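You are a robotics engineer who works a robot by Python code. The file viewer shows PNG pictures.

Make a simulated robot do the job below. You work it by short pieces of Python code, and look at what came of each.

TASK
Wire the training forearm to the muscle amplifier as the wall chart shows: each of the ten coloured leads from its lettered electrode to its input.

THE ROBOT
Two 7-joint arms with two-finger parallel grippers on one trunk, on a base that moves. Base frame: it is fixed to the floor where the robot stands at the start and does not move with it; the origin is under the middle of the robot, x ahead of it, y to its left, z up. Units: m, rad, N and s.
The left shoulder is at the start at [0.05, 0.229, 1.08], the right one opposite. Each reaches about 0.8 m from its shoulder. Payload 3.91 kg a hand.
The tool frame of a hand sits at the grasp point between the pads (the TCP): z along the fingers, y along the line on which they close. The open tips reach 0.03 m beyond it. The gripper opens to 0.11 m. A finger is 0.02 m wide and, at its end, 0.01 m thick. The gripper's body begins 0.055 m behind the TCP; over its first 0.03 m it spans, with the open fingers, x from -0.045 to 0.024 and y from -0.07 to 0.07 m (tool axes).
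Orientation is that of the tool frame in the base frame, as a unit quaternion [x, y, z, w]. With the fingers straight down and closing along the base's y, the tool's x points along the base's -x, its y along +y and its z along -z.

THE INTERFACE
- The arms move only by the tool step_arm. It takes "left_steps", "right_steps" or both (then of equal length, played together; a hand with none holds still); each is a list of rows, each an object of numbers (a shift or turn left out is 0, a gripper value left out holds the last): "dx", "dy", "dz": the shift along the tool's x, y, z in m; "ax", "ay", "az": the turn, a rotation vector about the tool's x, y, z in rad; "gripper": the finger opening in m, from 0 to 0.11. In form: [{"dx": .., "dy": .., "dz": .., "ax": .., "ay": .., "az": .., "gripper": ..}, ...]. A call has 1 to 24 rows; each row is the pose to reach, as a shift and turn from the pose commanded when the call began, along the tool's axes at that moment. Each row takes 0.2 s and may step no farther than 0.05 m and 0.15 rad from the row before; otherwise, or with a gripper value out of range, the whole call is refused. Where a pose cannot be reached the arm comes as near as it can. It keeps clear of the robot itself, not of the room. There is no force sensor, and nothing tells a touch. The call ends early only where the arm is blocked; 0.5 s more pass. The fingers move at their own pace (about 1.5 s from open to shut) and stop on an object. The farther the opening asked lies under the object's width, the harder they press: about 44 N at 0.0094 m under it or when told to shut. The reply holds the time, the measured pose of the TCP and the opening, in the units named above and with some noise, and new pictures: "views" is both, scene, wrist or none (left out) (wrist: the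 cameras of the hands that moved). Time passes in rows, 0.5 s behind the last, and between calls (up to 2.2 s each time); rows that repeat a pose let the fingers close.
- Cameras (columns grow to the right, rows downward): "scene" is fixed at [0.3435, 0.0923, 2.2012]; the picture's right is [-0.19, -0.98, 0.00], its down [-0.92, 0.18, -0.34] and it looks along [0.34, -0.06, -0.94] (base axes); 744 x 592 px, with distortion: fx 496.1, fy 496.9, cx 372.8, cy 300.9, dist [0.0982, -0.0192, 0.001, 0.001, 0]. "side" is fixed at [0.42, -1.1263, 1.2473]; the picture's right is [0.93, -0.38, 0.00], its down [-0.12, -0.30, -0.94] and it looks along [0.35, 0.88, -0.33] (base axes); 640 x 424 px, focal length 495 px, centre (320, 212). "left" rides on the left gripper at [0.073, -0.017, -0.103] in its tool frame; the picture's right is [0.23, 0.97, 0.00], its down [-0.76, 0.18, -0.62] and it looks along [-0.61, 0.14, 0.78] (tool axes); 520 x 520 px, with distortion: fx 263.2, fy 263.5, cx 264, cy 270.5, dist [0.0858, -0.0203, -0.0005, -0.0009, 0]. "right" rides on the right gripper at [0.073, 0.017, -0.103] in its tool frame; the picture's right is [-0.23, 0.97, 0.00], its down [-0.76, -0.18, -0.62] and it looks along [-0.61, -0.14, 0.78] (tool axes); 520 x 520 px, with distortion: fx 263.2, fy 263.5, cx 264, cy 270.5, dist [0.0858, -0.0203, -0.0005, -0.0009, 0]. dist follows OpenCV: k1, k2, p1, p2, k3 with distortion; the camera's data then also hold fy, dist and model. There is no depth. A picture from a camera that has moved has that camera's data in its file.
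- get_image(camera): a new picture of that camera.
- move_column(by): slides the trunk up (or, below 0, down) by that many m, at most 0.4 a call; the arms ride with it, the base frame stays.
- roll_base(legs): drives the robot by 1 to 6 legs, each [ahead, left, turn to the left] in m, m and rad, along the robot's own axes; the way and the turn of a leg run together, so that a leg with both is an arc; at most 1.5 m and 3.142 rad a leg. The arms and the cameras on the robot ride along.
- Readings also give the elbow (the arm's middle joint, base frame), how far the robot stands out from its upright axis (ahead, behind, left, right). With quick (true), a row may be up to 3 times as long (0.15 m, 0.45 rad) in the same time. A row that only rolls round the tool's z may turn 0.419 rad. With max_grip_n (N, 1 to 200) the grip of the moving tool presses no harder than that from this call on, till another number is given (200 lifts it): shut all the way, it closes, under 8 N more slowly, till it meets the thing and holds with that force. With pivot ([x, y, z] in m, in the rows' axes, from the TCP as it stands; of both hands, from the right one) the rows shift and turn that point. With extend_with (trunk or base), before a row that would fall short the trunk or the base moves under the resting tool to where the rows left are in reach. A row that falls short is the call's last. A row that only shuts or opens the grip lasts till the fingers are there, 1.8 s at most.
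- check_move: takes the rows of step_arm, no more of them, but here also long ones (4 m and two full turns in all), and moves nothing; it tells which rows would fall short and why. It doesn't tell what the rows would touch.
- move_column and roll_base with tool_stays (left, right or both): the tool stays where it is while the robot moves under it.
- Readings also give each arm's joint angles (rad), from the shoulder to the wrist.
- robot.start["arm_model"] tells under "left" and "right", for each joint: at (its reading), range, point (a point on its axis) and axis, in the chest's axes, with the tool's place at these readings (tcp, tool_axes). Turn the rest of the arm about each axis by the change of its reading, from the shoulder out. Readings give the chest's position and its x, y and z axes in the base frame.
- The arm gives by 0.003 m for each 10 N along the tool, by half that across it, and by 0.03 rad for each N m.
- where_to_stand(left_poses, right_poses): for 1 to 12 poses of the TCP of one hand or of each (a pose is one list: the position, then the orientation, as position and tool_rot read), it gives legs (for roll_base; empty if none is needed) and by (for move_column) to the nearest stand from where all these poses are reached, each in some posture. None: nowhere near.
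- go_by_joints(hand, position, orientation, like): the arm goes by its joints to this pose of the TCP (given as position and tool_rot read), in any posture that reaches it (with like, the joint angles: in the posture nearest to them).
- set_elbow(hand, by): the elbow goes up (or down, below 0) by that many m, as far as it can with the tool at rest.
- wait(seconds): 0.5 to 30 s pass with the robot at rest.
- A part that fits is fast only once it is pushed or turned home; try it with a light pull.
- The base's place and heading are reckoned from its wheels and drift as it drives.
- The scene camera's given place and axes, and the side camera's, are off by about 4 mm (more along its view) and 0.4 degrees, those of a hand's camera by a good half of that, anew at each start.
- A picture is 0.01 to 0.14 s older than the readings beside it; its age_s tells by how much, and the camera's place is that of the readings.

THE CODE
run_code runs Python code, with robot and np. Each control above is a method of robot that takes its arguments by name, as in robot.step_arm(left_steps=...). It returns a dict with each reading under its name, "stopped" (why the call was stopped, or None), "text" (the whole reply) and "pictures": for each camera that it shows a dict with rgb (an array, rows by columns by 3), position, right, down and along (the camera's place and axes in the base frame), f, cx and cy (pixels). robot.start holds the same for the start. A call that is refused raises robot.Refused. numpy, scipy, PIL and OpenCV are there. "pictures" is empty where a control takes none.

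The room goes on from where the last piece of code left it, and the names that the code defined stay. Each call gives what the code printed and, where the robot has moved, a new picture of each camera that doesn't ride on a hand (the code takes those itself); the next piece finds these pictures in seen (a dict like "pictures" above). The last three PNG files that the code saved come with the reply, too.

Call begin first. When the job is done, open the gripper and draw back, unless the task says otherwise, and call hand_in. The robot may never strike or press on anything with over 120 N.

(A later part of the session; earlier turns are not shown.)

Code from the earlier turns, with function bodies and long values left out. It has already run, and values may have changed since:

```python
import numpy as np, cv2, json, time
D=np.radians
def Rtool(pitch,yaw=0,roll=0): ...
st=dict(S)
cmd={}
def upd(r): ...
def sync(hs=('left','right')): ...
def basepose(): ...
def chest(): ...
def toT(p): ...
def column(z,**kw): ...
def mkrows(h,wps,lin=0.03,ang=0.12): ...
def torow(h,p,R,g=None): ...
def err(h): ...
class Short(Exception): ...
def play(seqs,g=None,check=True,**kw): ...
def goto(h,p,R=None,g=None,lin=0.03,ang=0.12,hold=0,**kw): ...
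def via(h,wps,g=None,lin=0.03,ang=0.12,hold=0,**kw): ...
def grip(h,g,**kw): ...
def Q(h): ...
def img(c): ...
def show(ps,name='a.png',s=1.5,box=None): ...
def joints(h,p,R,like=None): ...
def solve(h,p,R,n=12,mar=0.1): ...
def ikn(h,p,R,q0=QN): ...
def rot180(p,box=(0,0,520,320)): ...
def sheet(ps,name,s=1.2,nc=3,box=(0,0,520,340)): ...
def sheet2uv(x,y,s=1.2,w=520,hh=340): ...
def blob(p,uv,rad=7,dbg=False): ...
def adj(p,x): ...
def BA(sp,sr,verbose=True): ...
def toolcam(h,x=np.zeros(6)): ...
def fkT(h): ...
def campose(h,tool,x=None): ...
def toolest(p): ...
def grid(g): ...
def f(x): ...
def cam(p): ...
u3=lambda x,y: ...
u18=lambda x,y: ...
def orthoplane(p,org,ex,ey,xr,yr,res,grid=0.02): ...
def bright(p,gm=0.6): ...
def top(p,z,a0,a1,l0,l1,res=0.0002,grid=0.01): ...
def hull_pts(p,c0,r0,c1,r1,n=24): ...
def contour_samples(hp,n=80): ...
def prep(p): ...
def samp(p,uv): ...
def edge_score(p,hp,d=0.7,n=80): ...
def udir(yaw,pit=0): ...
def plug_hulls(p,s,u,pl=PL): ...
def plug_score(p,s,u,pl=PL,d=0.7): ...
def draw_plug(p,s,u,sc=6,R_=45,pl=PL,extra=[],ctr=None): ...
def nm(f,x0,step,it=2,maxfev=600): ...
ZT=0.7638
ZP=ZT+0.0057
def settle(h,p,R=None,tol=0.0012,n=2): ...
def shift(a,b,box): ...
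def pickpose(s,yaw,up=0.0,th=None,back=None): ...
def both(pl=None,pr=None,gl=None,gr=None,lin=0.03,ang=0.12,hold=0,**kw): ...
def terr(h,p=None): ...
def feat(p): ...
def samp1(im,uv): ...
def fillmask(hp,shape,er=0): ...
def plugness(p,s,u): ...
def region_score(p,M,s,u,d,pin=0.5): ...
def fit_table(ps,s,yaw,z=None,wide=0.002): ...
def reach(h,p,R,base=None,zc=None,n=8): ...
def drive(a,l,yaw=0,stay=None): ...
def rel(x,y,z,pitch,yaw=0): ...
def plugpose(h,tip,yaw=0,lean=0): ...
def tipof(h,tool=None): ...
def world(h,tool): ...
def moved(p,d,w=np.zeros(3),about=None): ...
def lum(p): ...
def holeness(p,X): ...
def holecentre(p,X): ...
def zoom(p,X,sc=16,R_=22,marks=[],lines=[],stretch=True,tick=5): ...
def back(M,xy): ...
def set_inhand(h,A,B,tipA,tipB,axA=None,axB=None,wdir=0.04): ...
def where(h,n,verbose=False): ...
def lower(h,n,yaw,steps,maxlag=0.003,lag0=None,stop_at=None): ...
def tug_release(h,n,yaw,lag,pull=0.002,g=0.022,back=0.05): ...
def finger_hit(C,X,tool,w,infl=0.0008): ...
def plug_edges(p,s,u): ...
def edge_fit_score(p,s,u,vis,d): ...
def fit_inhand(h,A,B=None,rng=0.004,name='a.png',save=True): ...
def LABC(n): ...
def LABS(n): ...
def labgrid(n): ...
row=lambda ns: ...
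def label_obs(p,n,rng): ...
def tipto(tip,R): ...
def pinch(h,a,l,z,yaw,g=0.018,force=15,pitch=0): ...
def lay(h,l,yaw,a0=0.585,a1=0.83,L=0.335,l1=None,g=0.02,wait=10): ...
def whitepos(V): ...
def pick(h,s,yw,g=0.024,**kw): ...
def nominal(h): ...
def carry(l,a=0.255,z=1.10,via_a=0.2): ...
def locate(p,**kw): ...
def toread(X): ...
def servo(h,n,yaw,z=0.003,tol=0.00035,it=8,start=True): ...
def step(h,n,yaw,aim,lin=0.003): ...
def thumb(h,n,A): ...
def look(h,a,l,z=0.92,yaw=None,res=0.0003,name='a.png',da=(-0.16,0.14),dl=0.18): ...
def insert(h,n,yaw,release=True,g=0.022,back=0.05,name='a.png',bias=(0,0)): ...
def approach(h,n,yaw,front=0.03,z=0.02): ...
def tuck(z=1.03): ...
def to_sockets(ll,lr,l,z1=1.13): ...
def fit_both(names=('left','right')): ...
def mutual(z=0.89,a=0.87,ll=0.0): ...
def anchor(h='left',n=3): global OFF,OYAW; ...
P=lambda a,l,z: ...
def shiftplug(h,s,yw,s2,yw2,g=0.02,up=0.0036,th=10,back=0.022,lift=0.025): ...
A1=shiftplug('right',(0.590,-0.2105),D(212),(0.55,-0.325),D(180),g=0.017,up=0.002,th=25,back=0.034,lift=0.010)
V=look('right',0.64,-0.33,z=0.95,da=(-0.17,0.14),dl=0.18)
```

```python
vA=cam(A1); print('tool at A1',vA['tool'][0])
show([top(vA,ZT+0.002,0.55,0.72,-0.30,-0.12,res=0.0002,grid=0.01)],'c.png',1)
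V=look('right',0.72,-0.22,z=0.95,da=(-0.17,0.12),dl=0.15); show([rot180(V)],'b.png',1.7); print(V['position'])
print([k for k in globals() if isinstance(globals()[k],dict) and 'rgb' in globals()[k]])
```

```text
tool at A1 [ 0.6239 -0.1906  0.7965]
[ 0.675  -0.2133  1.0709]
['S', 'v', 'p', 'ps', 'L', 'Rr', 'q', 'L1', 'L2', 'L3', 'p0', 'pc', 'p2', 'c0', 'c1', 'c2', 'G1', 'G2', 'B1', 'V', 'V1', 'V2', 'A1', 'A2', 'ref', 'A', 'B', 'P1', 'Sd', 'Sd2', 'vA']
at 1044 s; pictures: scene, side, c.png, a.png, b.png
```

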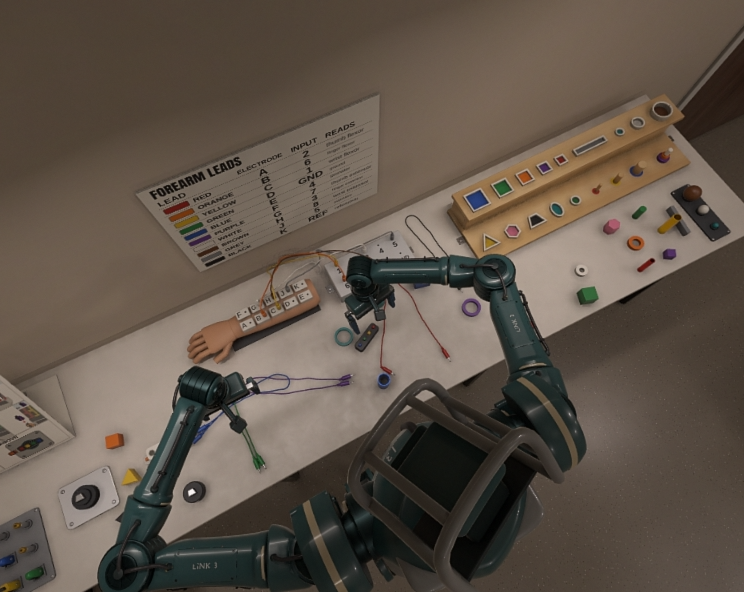

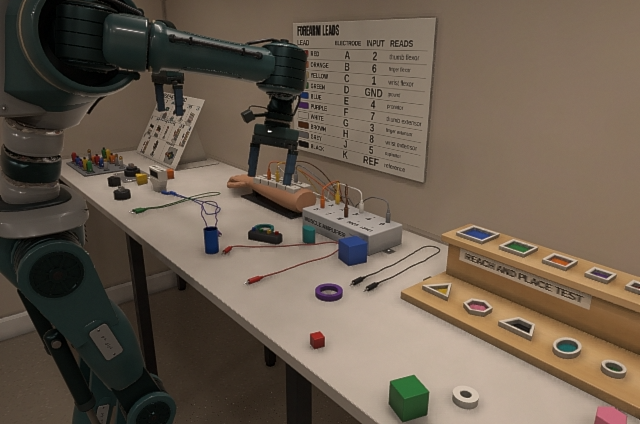

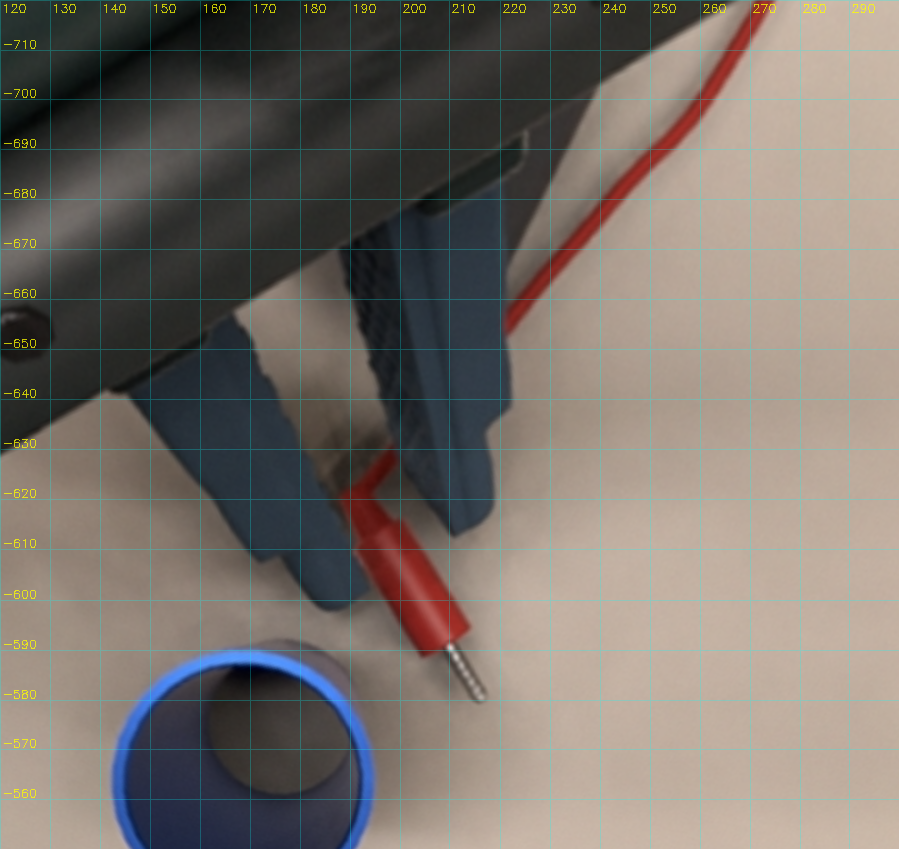

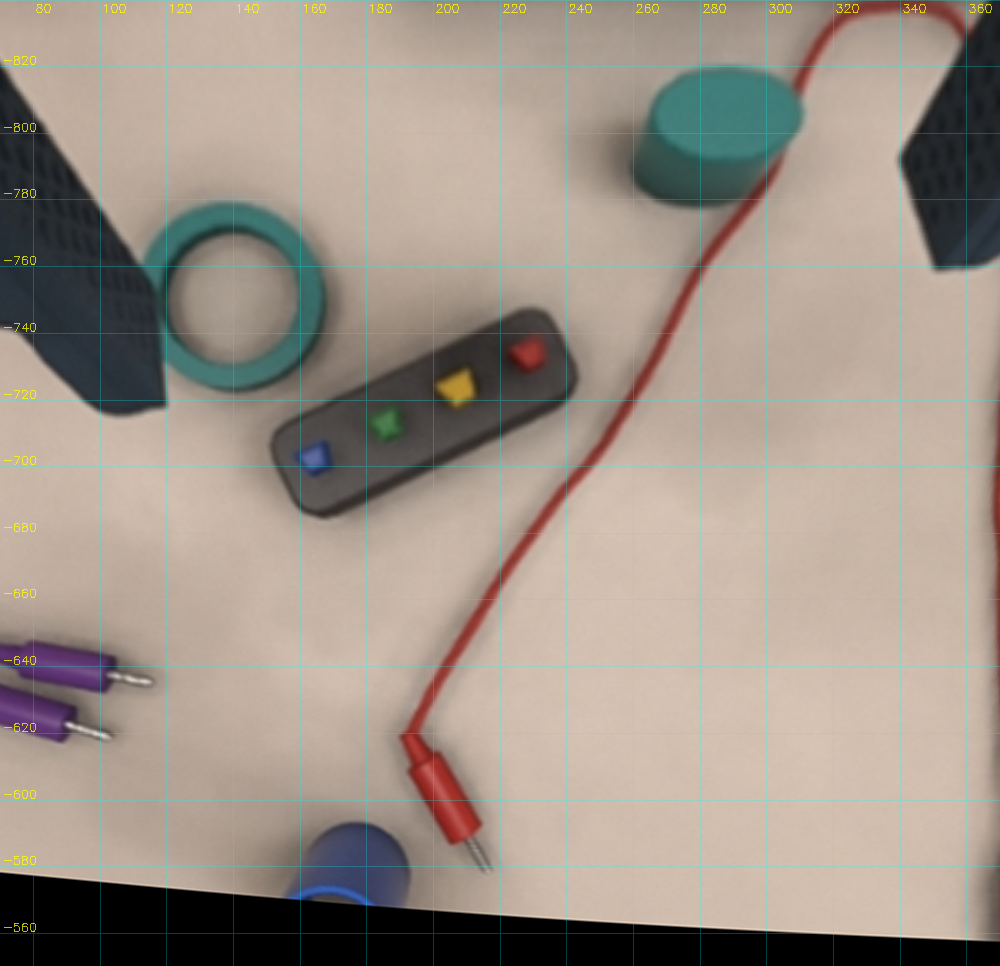

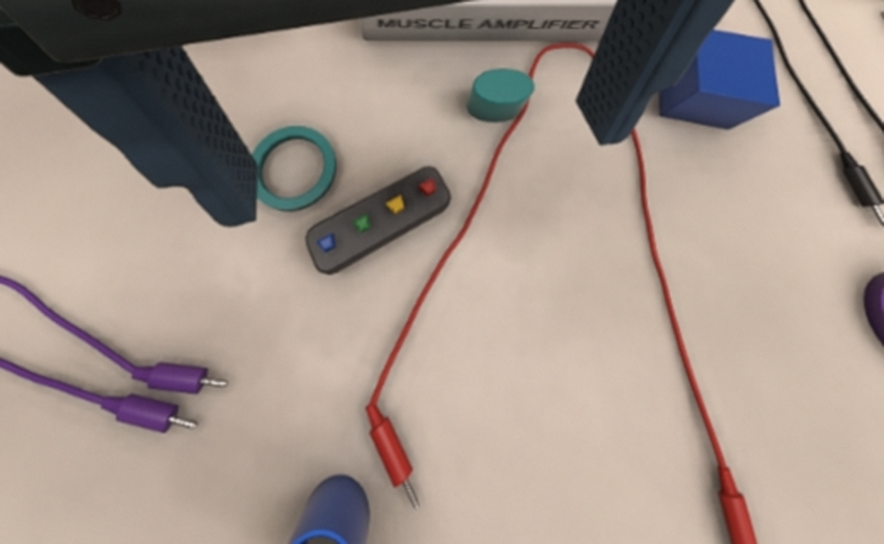

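```python
Rg,p=pinch('right',0.648,-0.2085,ZT-0.0007,-30,g=0.018)
if st['right_width']>0.002:
    R2=Rtool(0,-10)
    via('right',[(tipto((0.648,-0.2085,ZT+0.004),Rg),Rg),(tipto((0.645,-0.25,ZT+0.004),Rg),Rg),(tipto((0.615,-0.325,ZT+0.004),R2),R2),(tipto((0.635,-0.33,ZT+0.004),R2),R2)],lin=0.005,hold=4)
grip('right',0.018); goto('right',cmd['right'][0]+[0,0,0.06],lin=0.015)
V=look('right',0.68,-0.27,z=0.95,da=(-0.17,0.14),dl=0.16)
```

```text
err [1.5094 1.573  0.3   ]
width 0.0029
at 1061 s; pictures: scene, side, a.png
```

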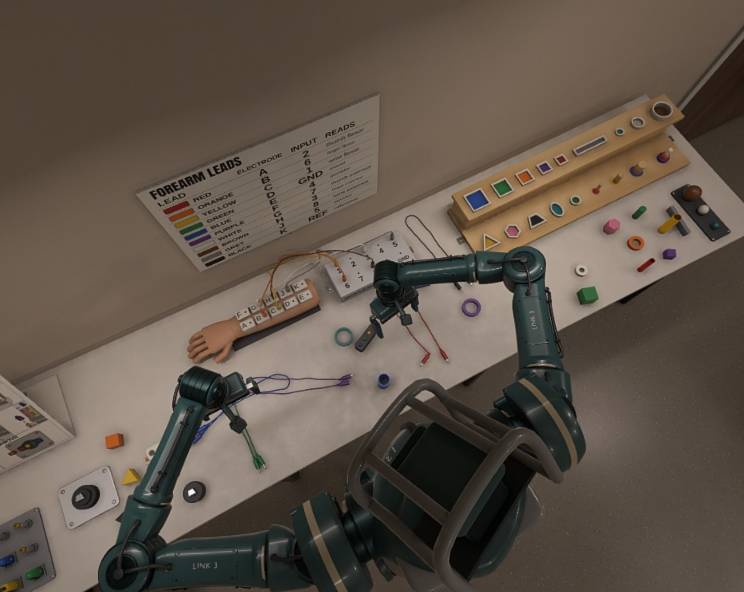

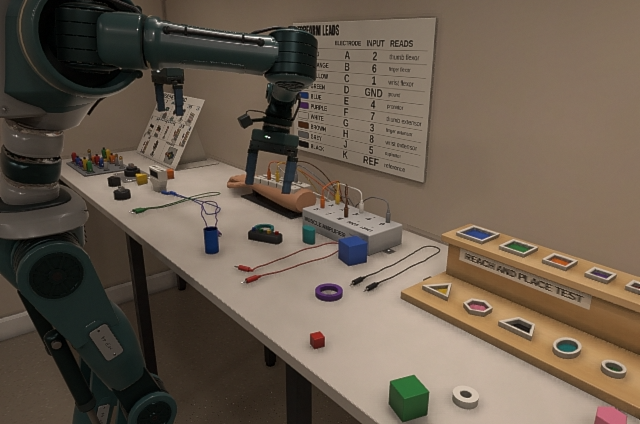

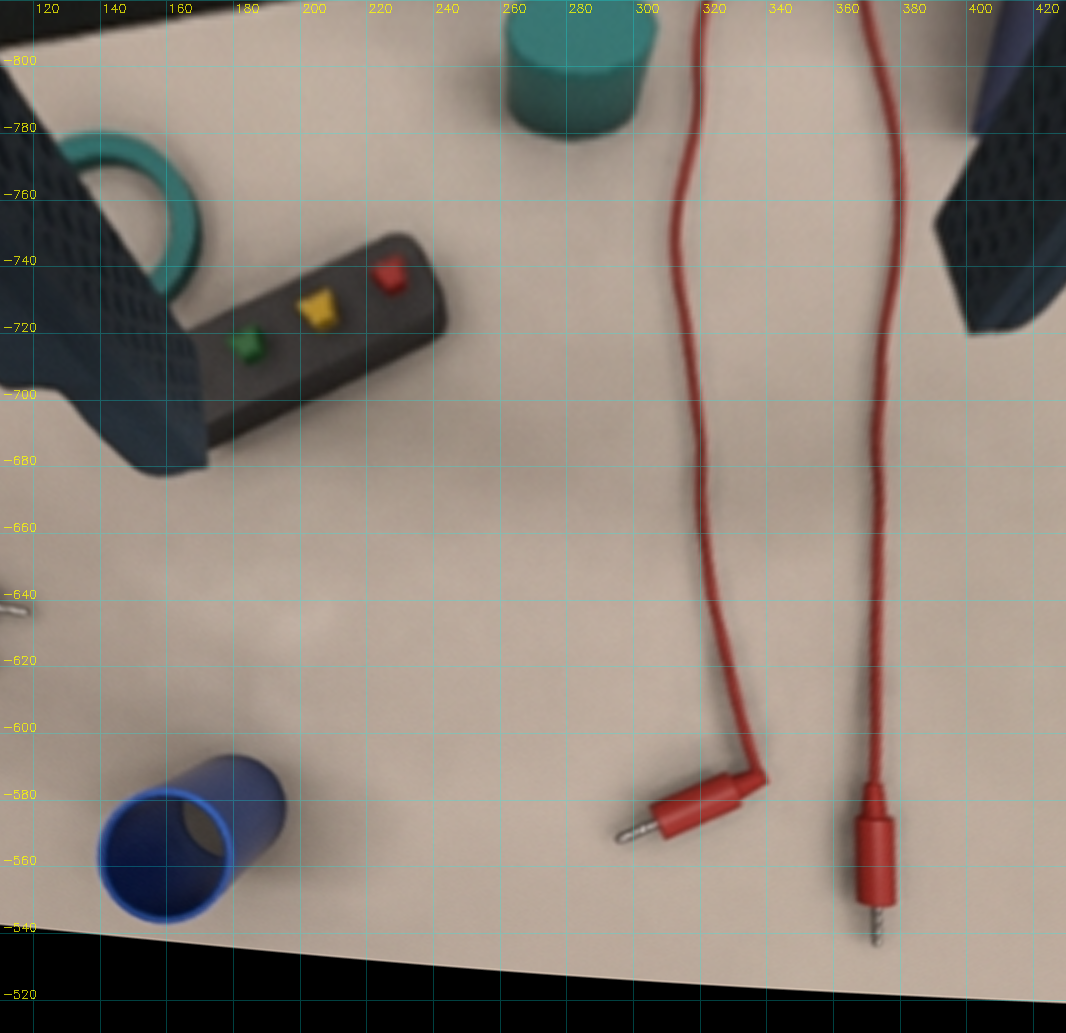

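```python
Rg=Rtool(0,-64.2); print(reach('right',tipto((0.716,-0.197,ZT+0.004),Rg),Rg))
goto('right',tipto((0.716,-0.197,ZT+0.10),Rg),Rg,g=0.046,lin=0.02)
goto('right',tipto((0.716,-0.197,ZT+0.045),Rg),Rg,g=0.046,lin=0.02,hold=3); V=cam(img('right'))
show([top(V,ZT+0.02,0.65,0.79,-0.28,-0.11,res=0.0002,grid=0.01)],'a.png',1); print(V['tool'][0],Q('right'))
```

```text
[ 1.    0.31 -1.58  1.27  1.09 -1.25  2.16]
[ 0.7182 -0.1969  0.8365] [ 1.292  0.321 -1.899  1.379  1.37  -1.124  2.265]
at 1066 s; pictures: scene, side, a.png
```

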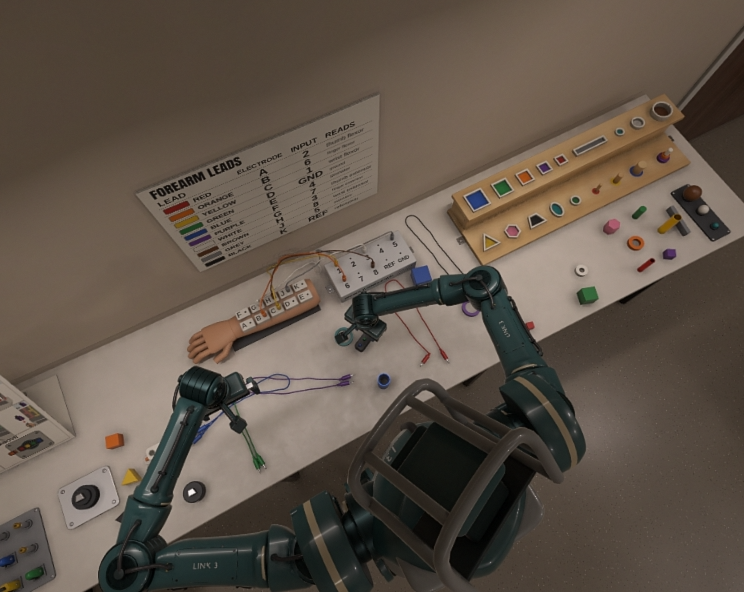

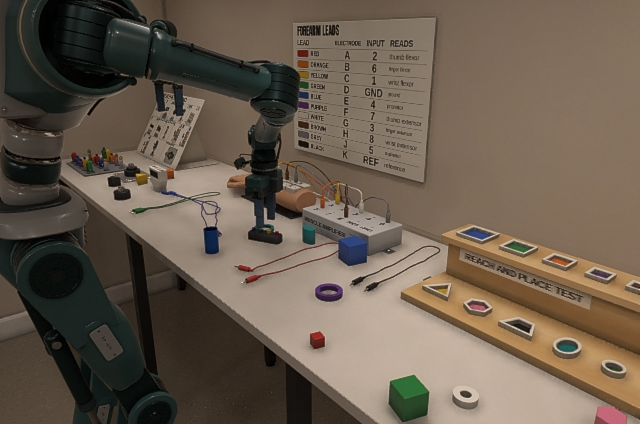

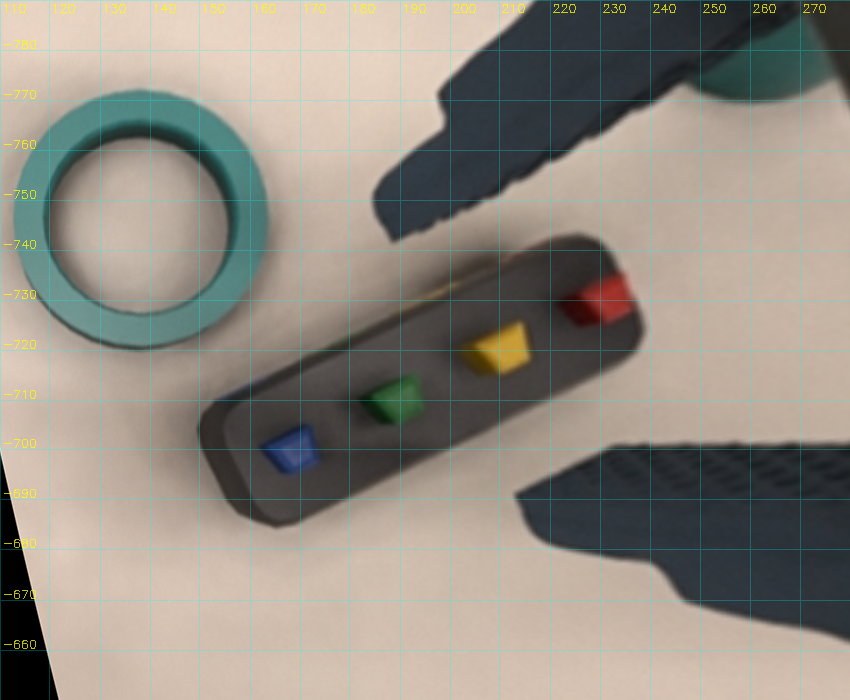

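```python
goto('right',tipto((0.7128,-0.1962,ZT+0.028),Rg),lin=0.008,hold=1)
goto('right',tipto((0.7128,-0.1962,ZT+0.005),Rg),lin=0.006,hold=1)
grip('right',0.0,max_grip_n=10); w=st['right_width']; print('w',w)
if w>0.02:
    R2=Rtool(0,-26.2)
    via('right',[(tipto((0.7128,-0.1962,ZT+0.010),Rg),Rg),(tipto((0.6955,-0.2205,ZT+0.010),R2),R2),(tipto((0.6955,-0.2205,ZT+0.005),R2),R2)],lin=0.004,ang=0.06,hold=2)
grip('right',0.046); goto('right',cmd['right'][0]+[0,0,0.07],lin=0.012)
V=look('right',0.70,-0.26,z=0.96,da=(-0.2,0.14),dl=0.18)
```

```text
w 0.0297
at 1077 s; pictures: scene, side, a.png
```

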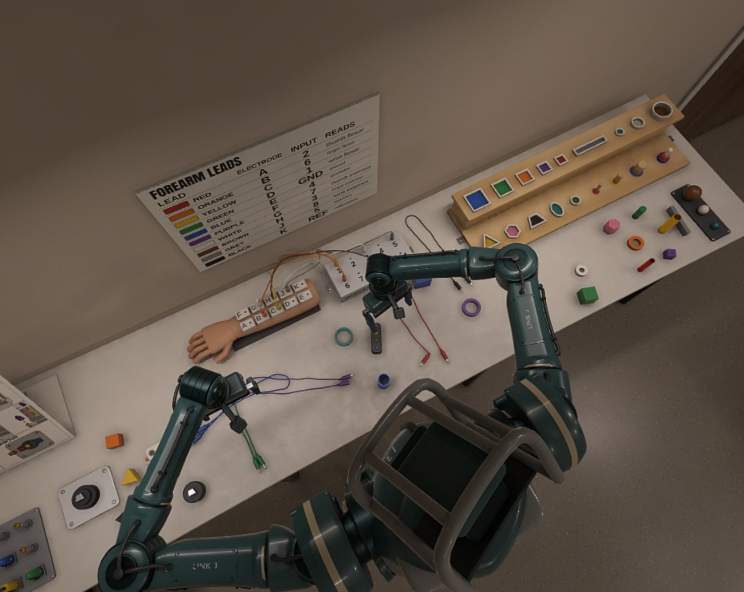

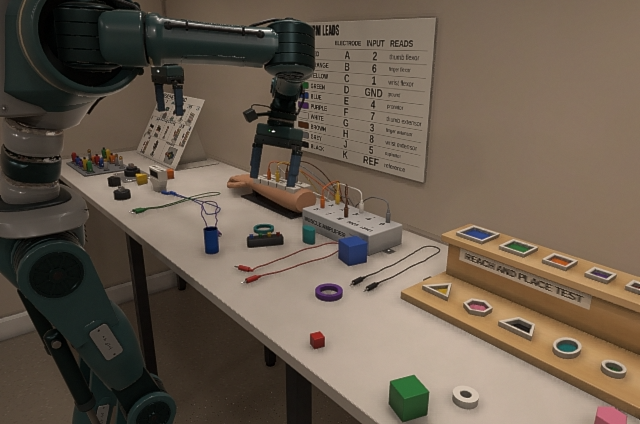

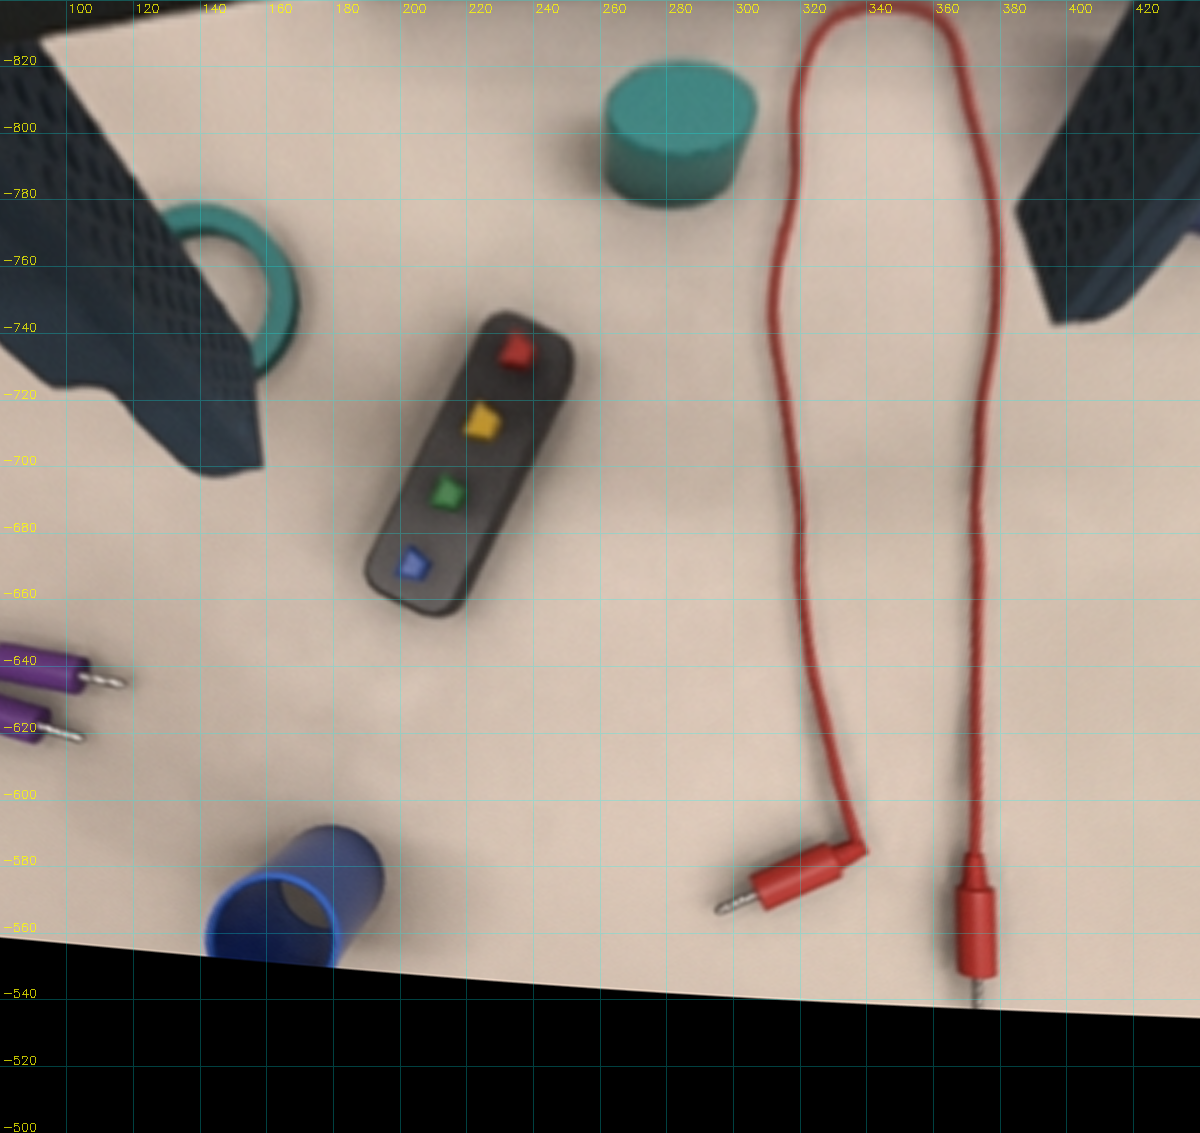

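```python
def shiftplug(h,s,yw,s2,yw2,g=0.02,up=0.0036,th=10,back=0.022,lift=0.012):
    grip(h,g)
    goto(h,*pickpose(s,yw,0.065,th=th,back=back),g=g,lin=0.02)
    goto(h,*pickpose(s,yw,0.03,th=th,back=back),g=g,lin=0.015,hold=1)
    v=cam(img(h)); s1,y1,sc=fit_table([v],s,yw); print('fit',s1,np.degrees(y1),sc)
    if np.linalg.norm(s1[:2]-np.array(s[:2]))<0.006 and sc>0.5: s=s1[:2]-(v['tool'][0]-cmd[h][0])[:2]
    goto(h,*pickpose(s,yw,up,th=th,back=back),lin=0.008,hold=1); A1=img(h)
    grip(h,0.0,max_grip_n=20); w=st[h+'_width']; print('w',w)
    if w>0.008:
        goto(h,*pickpose(s,yw,lift,th=th,back=back),lin=0.01)
        goto(h,*pickpose(s2,yw2,lift,th=th,back=back),lin=0.012,ang=0.1)
        goto(h,*pickpose(s2,yw2,up-0.0008,th=th,back=back),lin=0.008,hold=2)
    grip(h,g)
    goto(h,cmd[h][0]+[0,0,0.05],lin=0.02); return A1
A1=shiftplug('right',(0.572,-0.3075),D(113),(0.548,-0.328),D(180))
goto('right',(0.62,-0.40,1.0),Rtool(0,0),g=0.11)
tuck(); drive(0.215,-0.33,0)
goto('right',(0.60,-0.65,1.0),Rtool(0,0))
V=look('left',0.62,-0.345)
```

```text
fit [ 0.5706 -0.3067  0.7695] 112.82565565060422 1.4265629053115845
w 0.0107
base [ 0.2154 -0.3357 -0.0087] 1.2497
at 1104 s; pictures: scene, side, a.png
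```

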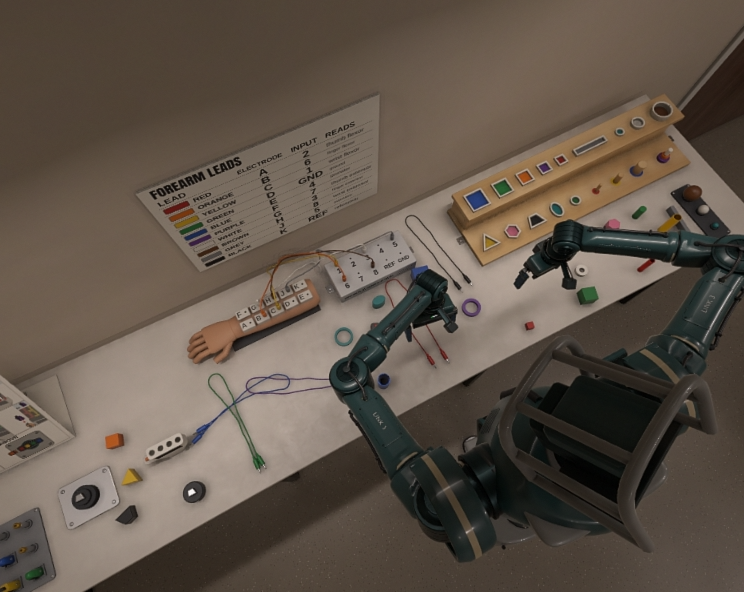

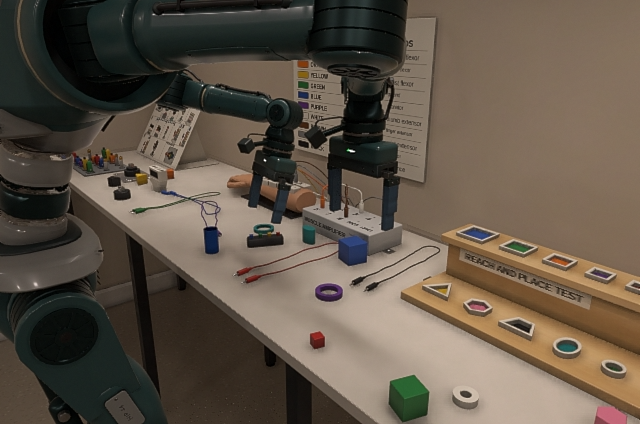

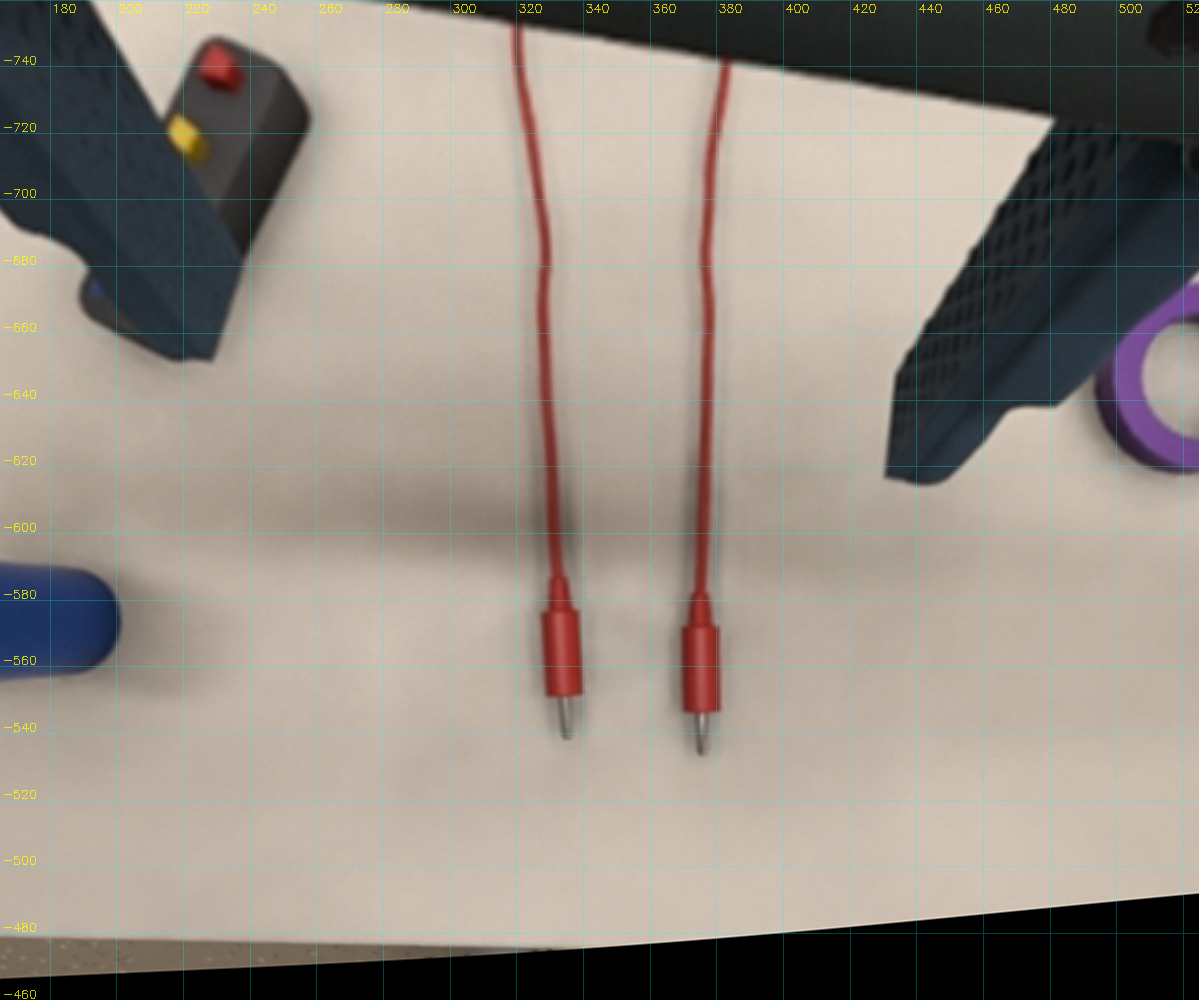

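```python
pick('left',(0.551,-0.334),D(183),name='b.png')
via('left',[((0.63,-0.32,0.89),Rtool(-35,0)),((0.72,-0.27,0.96),Rtool(-15,0)),((0.765,-0.17,0.975),Rtool(0,0))],lin=0.02)
goto('right',(0.58,-0.385,0.87),Rtool(-25,10),g=0.11,hold=2); V=cam(img('right'))
show([top(V,ZP,0.48,0.68,-0.50,-0.26,res=0.0003,grid=0.02)],'a.png',1)
```

```text
fit1 [ 0.5533 -0.3352  0.7695] 184.02989324283354 1.4120590686798096
fit2 [ 0.5526 -0.3355  0.7695] 184.05114969490302 1.4079442024230957 e [ 0.0016 -0.0003  0.0005]
  up -0.0018 err [0.0344 0.9757 3.6792] [1.0955 0.7492]
width 0.0102 0.0102 in hand (array([0.0047, 0.    , 0.0356]), array([0.6428, 0.    , 0.766 ]))
at 1120 s; pictures: scene, side, b.png, a.png
```

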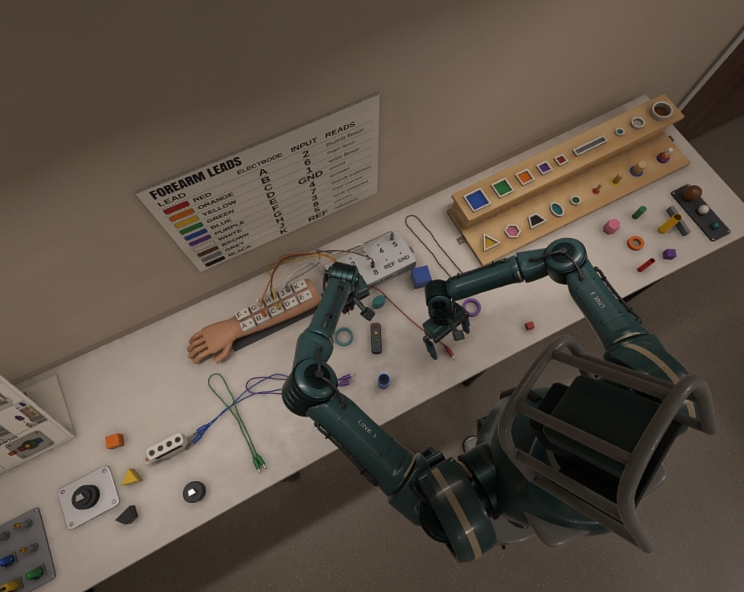

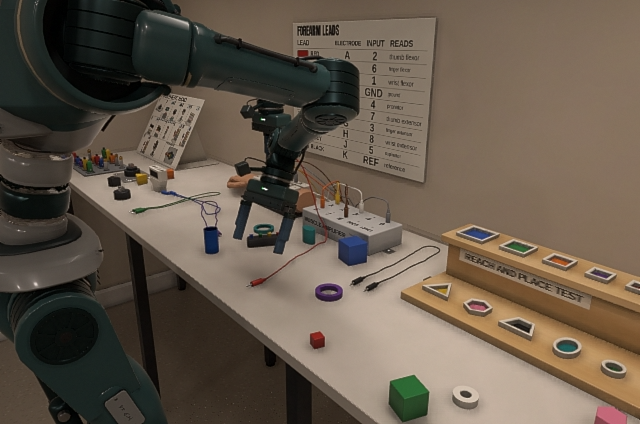

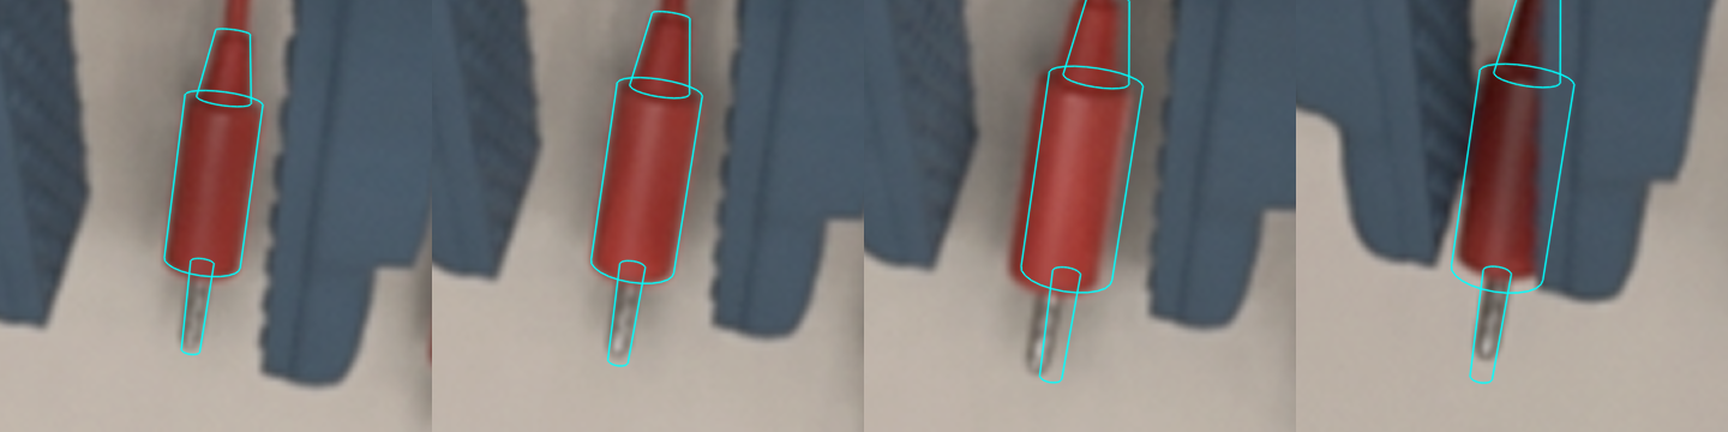

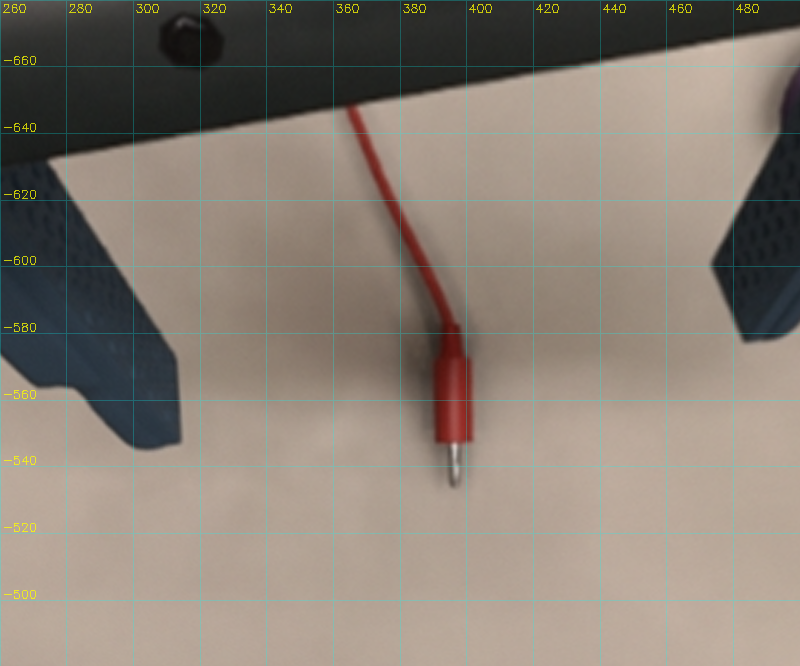

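```python
pick('right',(0.547,-0.396),D(181),back=0.015,name='b.png')
goto('right',(0.58,-0.41,0.93),Rtool(-15,5),lin=0.02)
both(((0.72,-0.17,1.08),Rtool(20,0)),((0.64,-0.44,1.08),Rtool(20,0)),lin=0.02)
print(st['left_width'],st['right_width'])
```

```text
fit1 [ 0.5487 -0.3961  0.7695] 182.92707755641487 1.393738031387329
fit2 [ 0.5483 -0.3958  0.7695] 182.26127590770776 1.370842695236206 e [ 0.0009 -0.0005  0.0001]
  up -0.002 err [ 1.1806 -2.1328  0.2542] [-0.0774 -3.3469]
width 0.0107 0.0107 in hand (array([0.004 , 0.    , 0.0348]), array([0.6428, 0.    , 0.766 ]))
0.0102 0.0107
at 1134 s; pictures: scene, side, b.png
```

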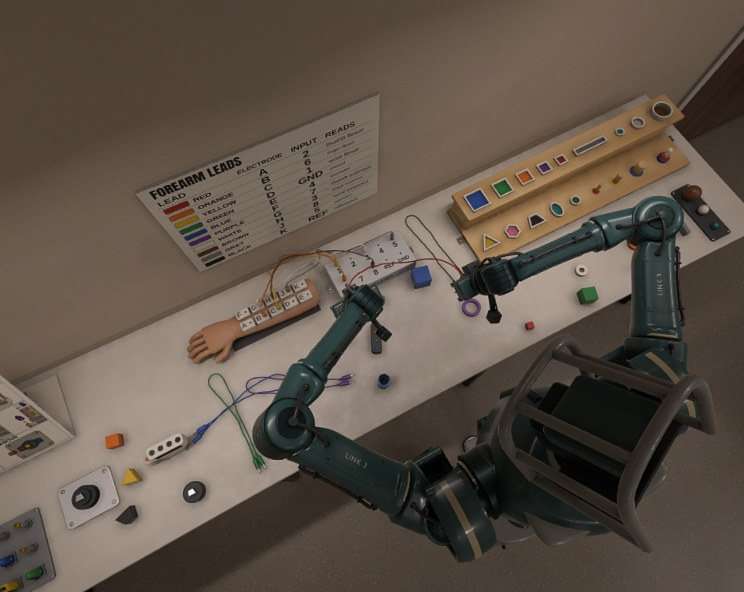

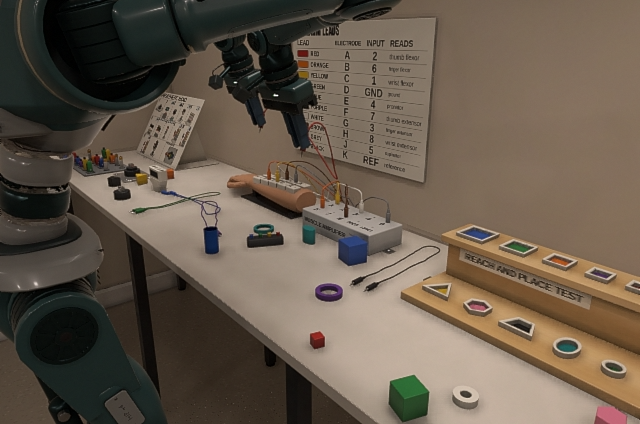

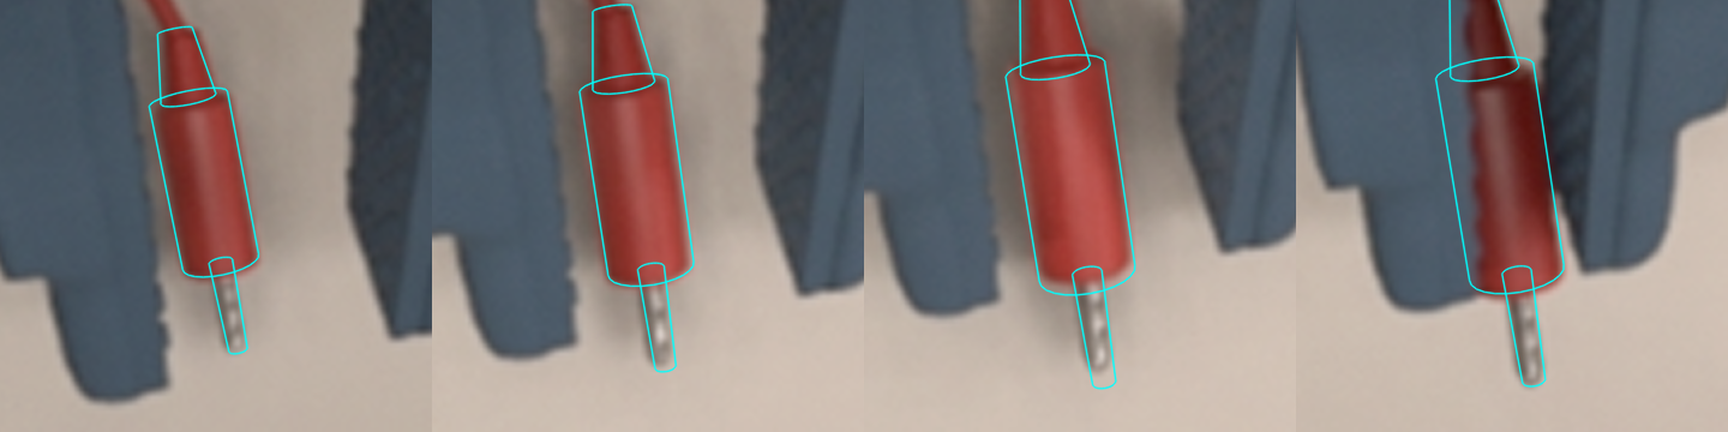

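```python
to_sockets(0.08,-0.256,l=-0.085)
V=mutual(ll=0.06,a=0.858)
```

```text
base [ 0.2591 -0.079  -0.0147] 1.2507
OFF [-0.    -0.013  0.   ] 0.027467929504183294
  locate left LC LD LE LH LJ LK L1 L6 D E K 7 res 0.43 corr [-0.  -0.1  0.3  0.1  1.2  0.6]
  locate right LE L2 L6 L7 D E 2 7 res 0.21 corr [-0.8 -2.2 -0.3  2.7 -0.1  3.7]
  in hand [ 1.2914  0.5344 38.7179] angle 39.2 1.6 tip change [-3.5119  0.9361  1.2436] score 520
   left finger clearance 2.4, grip depth 2.3
  in hand [ 2.709  -0.1859 38.9102] angle 41.0 0.1 tip change [-1.1056 -0.1692  1.9179] score 491
   right finger clearance 3.1, grip depth 2.7
at 1150 s; pictures: scene, side, b.png, a.png
```

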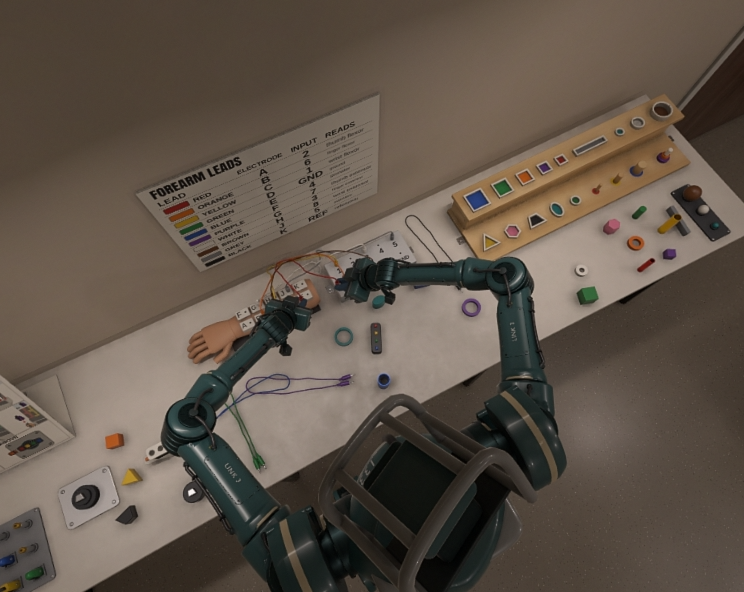

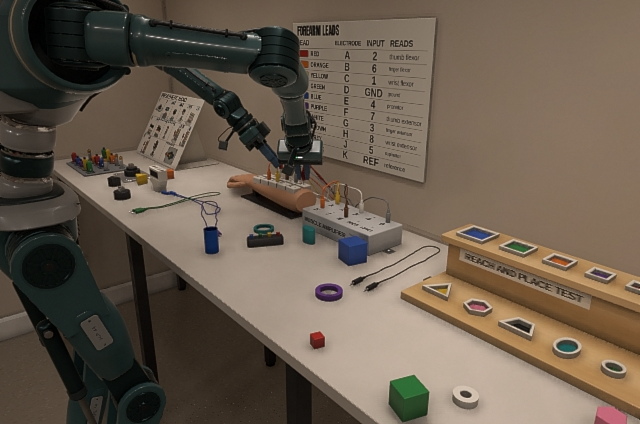

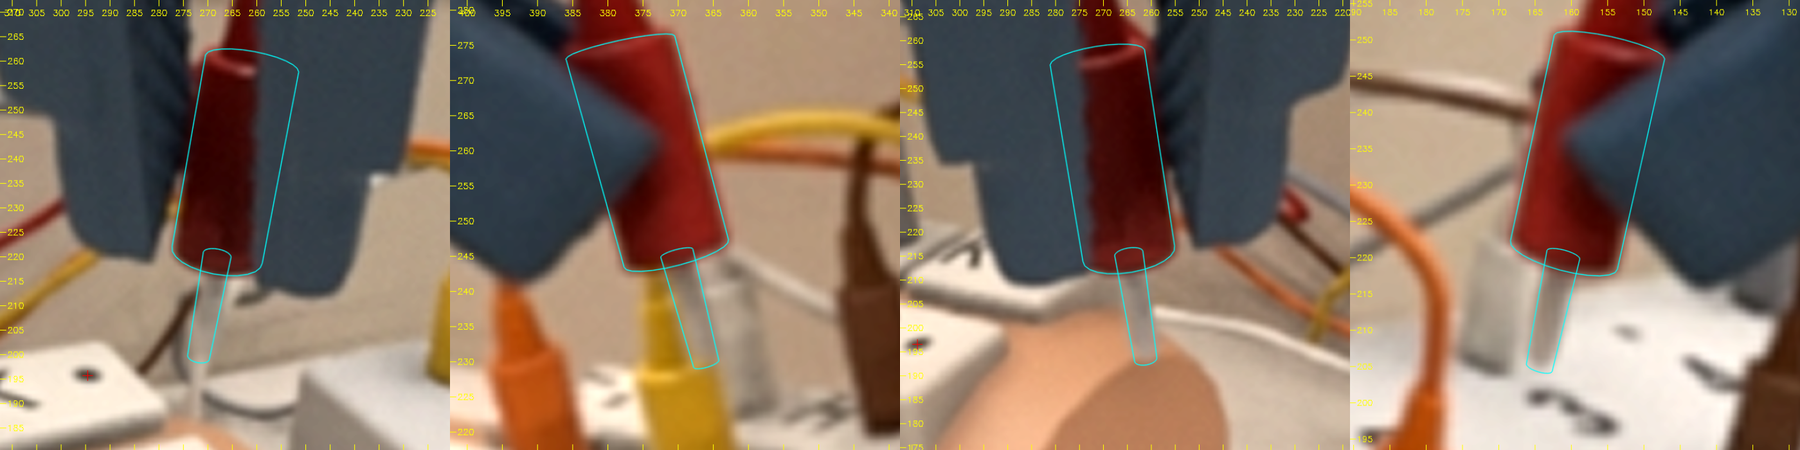

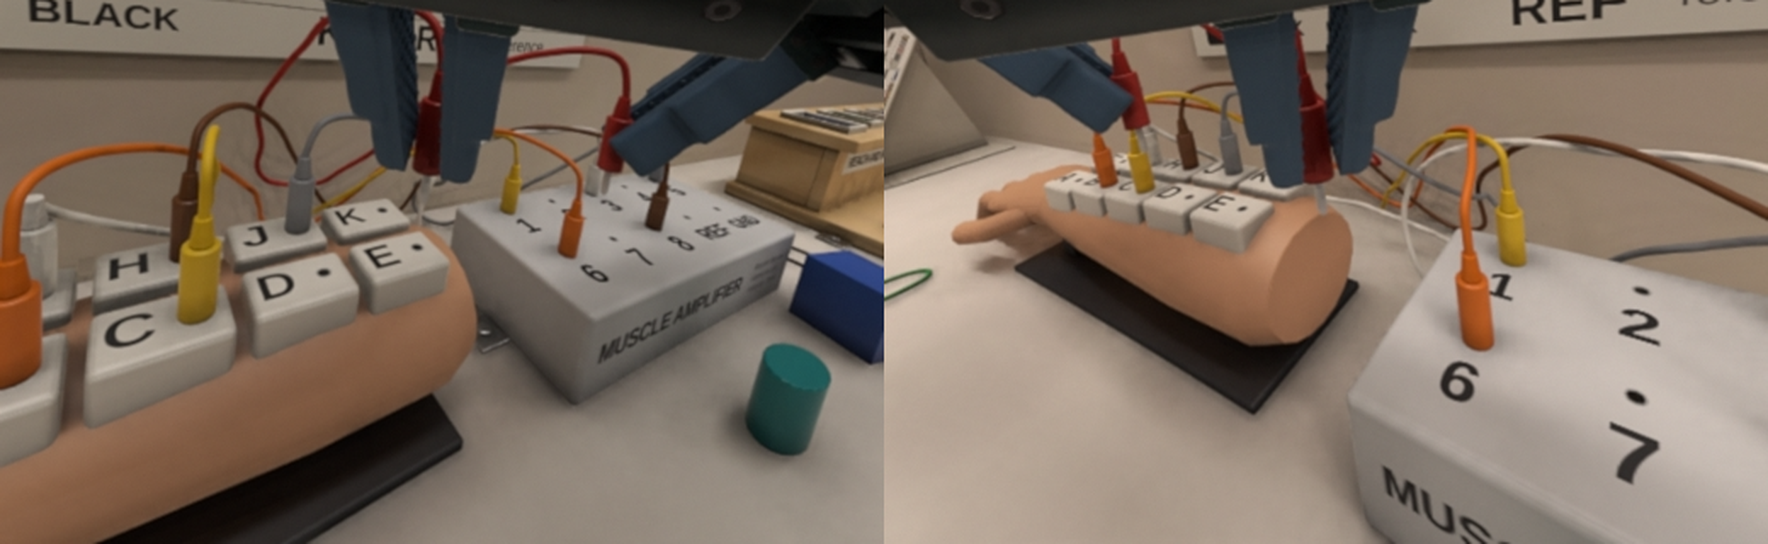

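```python
both(plugpose('left',(0.85,-0.04,0.92),-30),plugpose('right',(0.855,-0.21,0.90),25),lin=0.012)
both(plugpose('left',(0.85,0.078,0.91),-8),plugpose('right',(0.87,-0.269,0.875),0),lin=0.015)
pl=approach('left','A',-8); pr=img('right')
show([rot180(pl),rot180(pr)],'a.png',1.7)
```

```text
at 1155 s; pictures: scene, side, a.png
```

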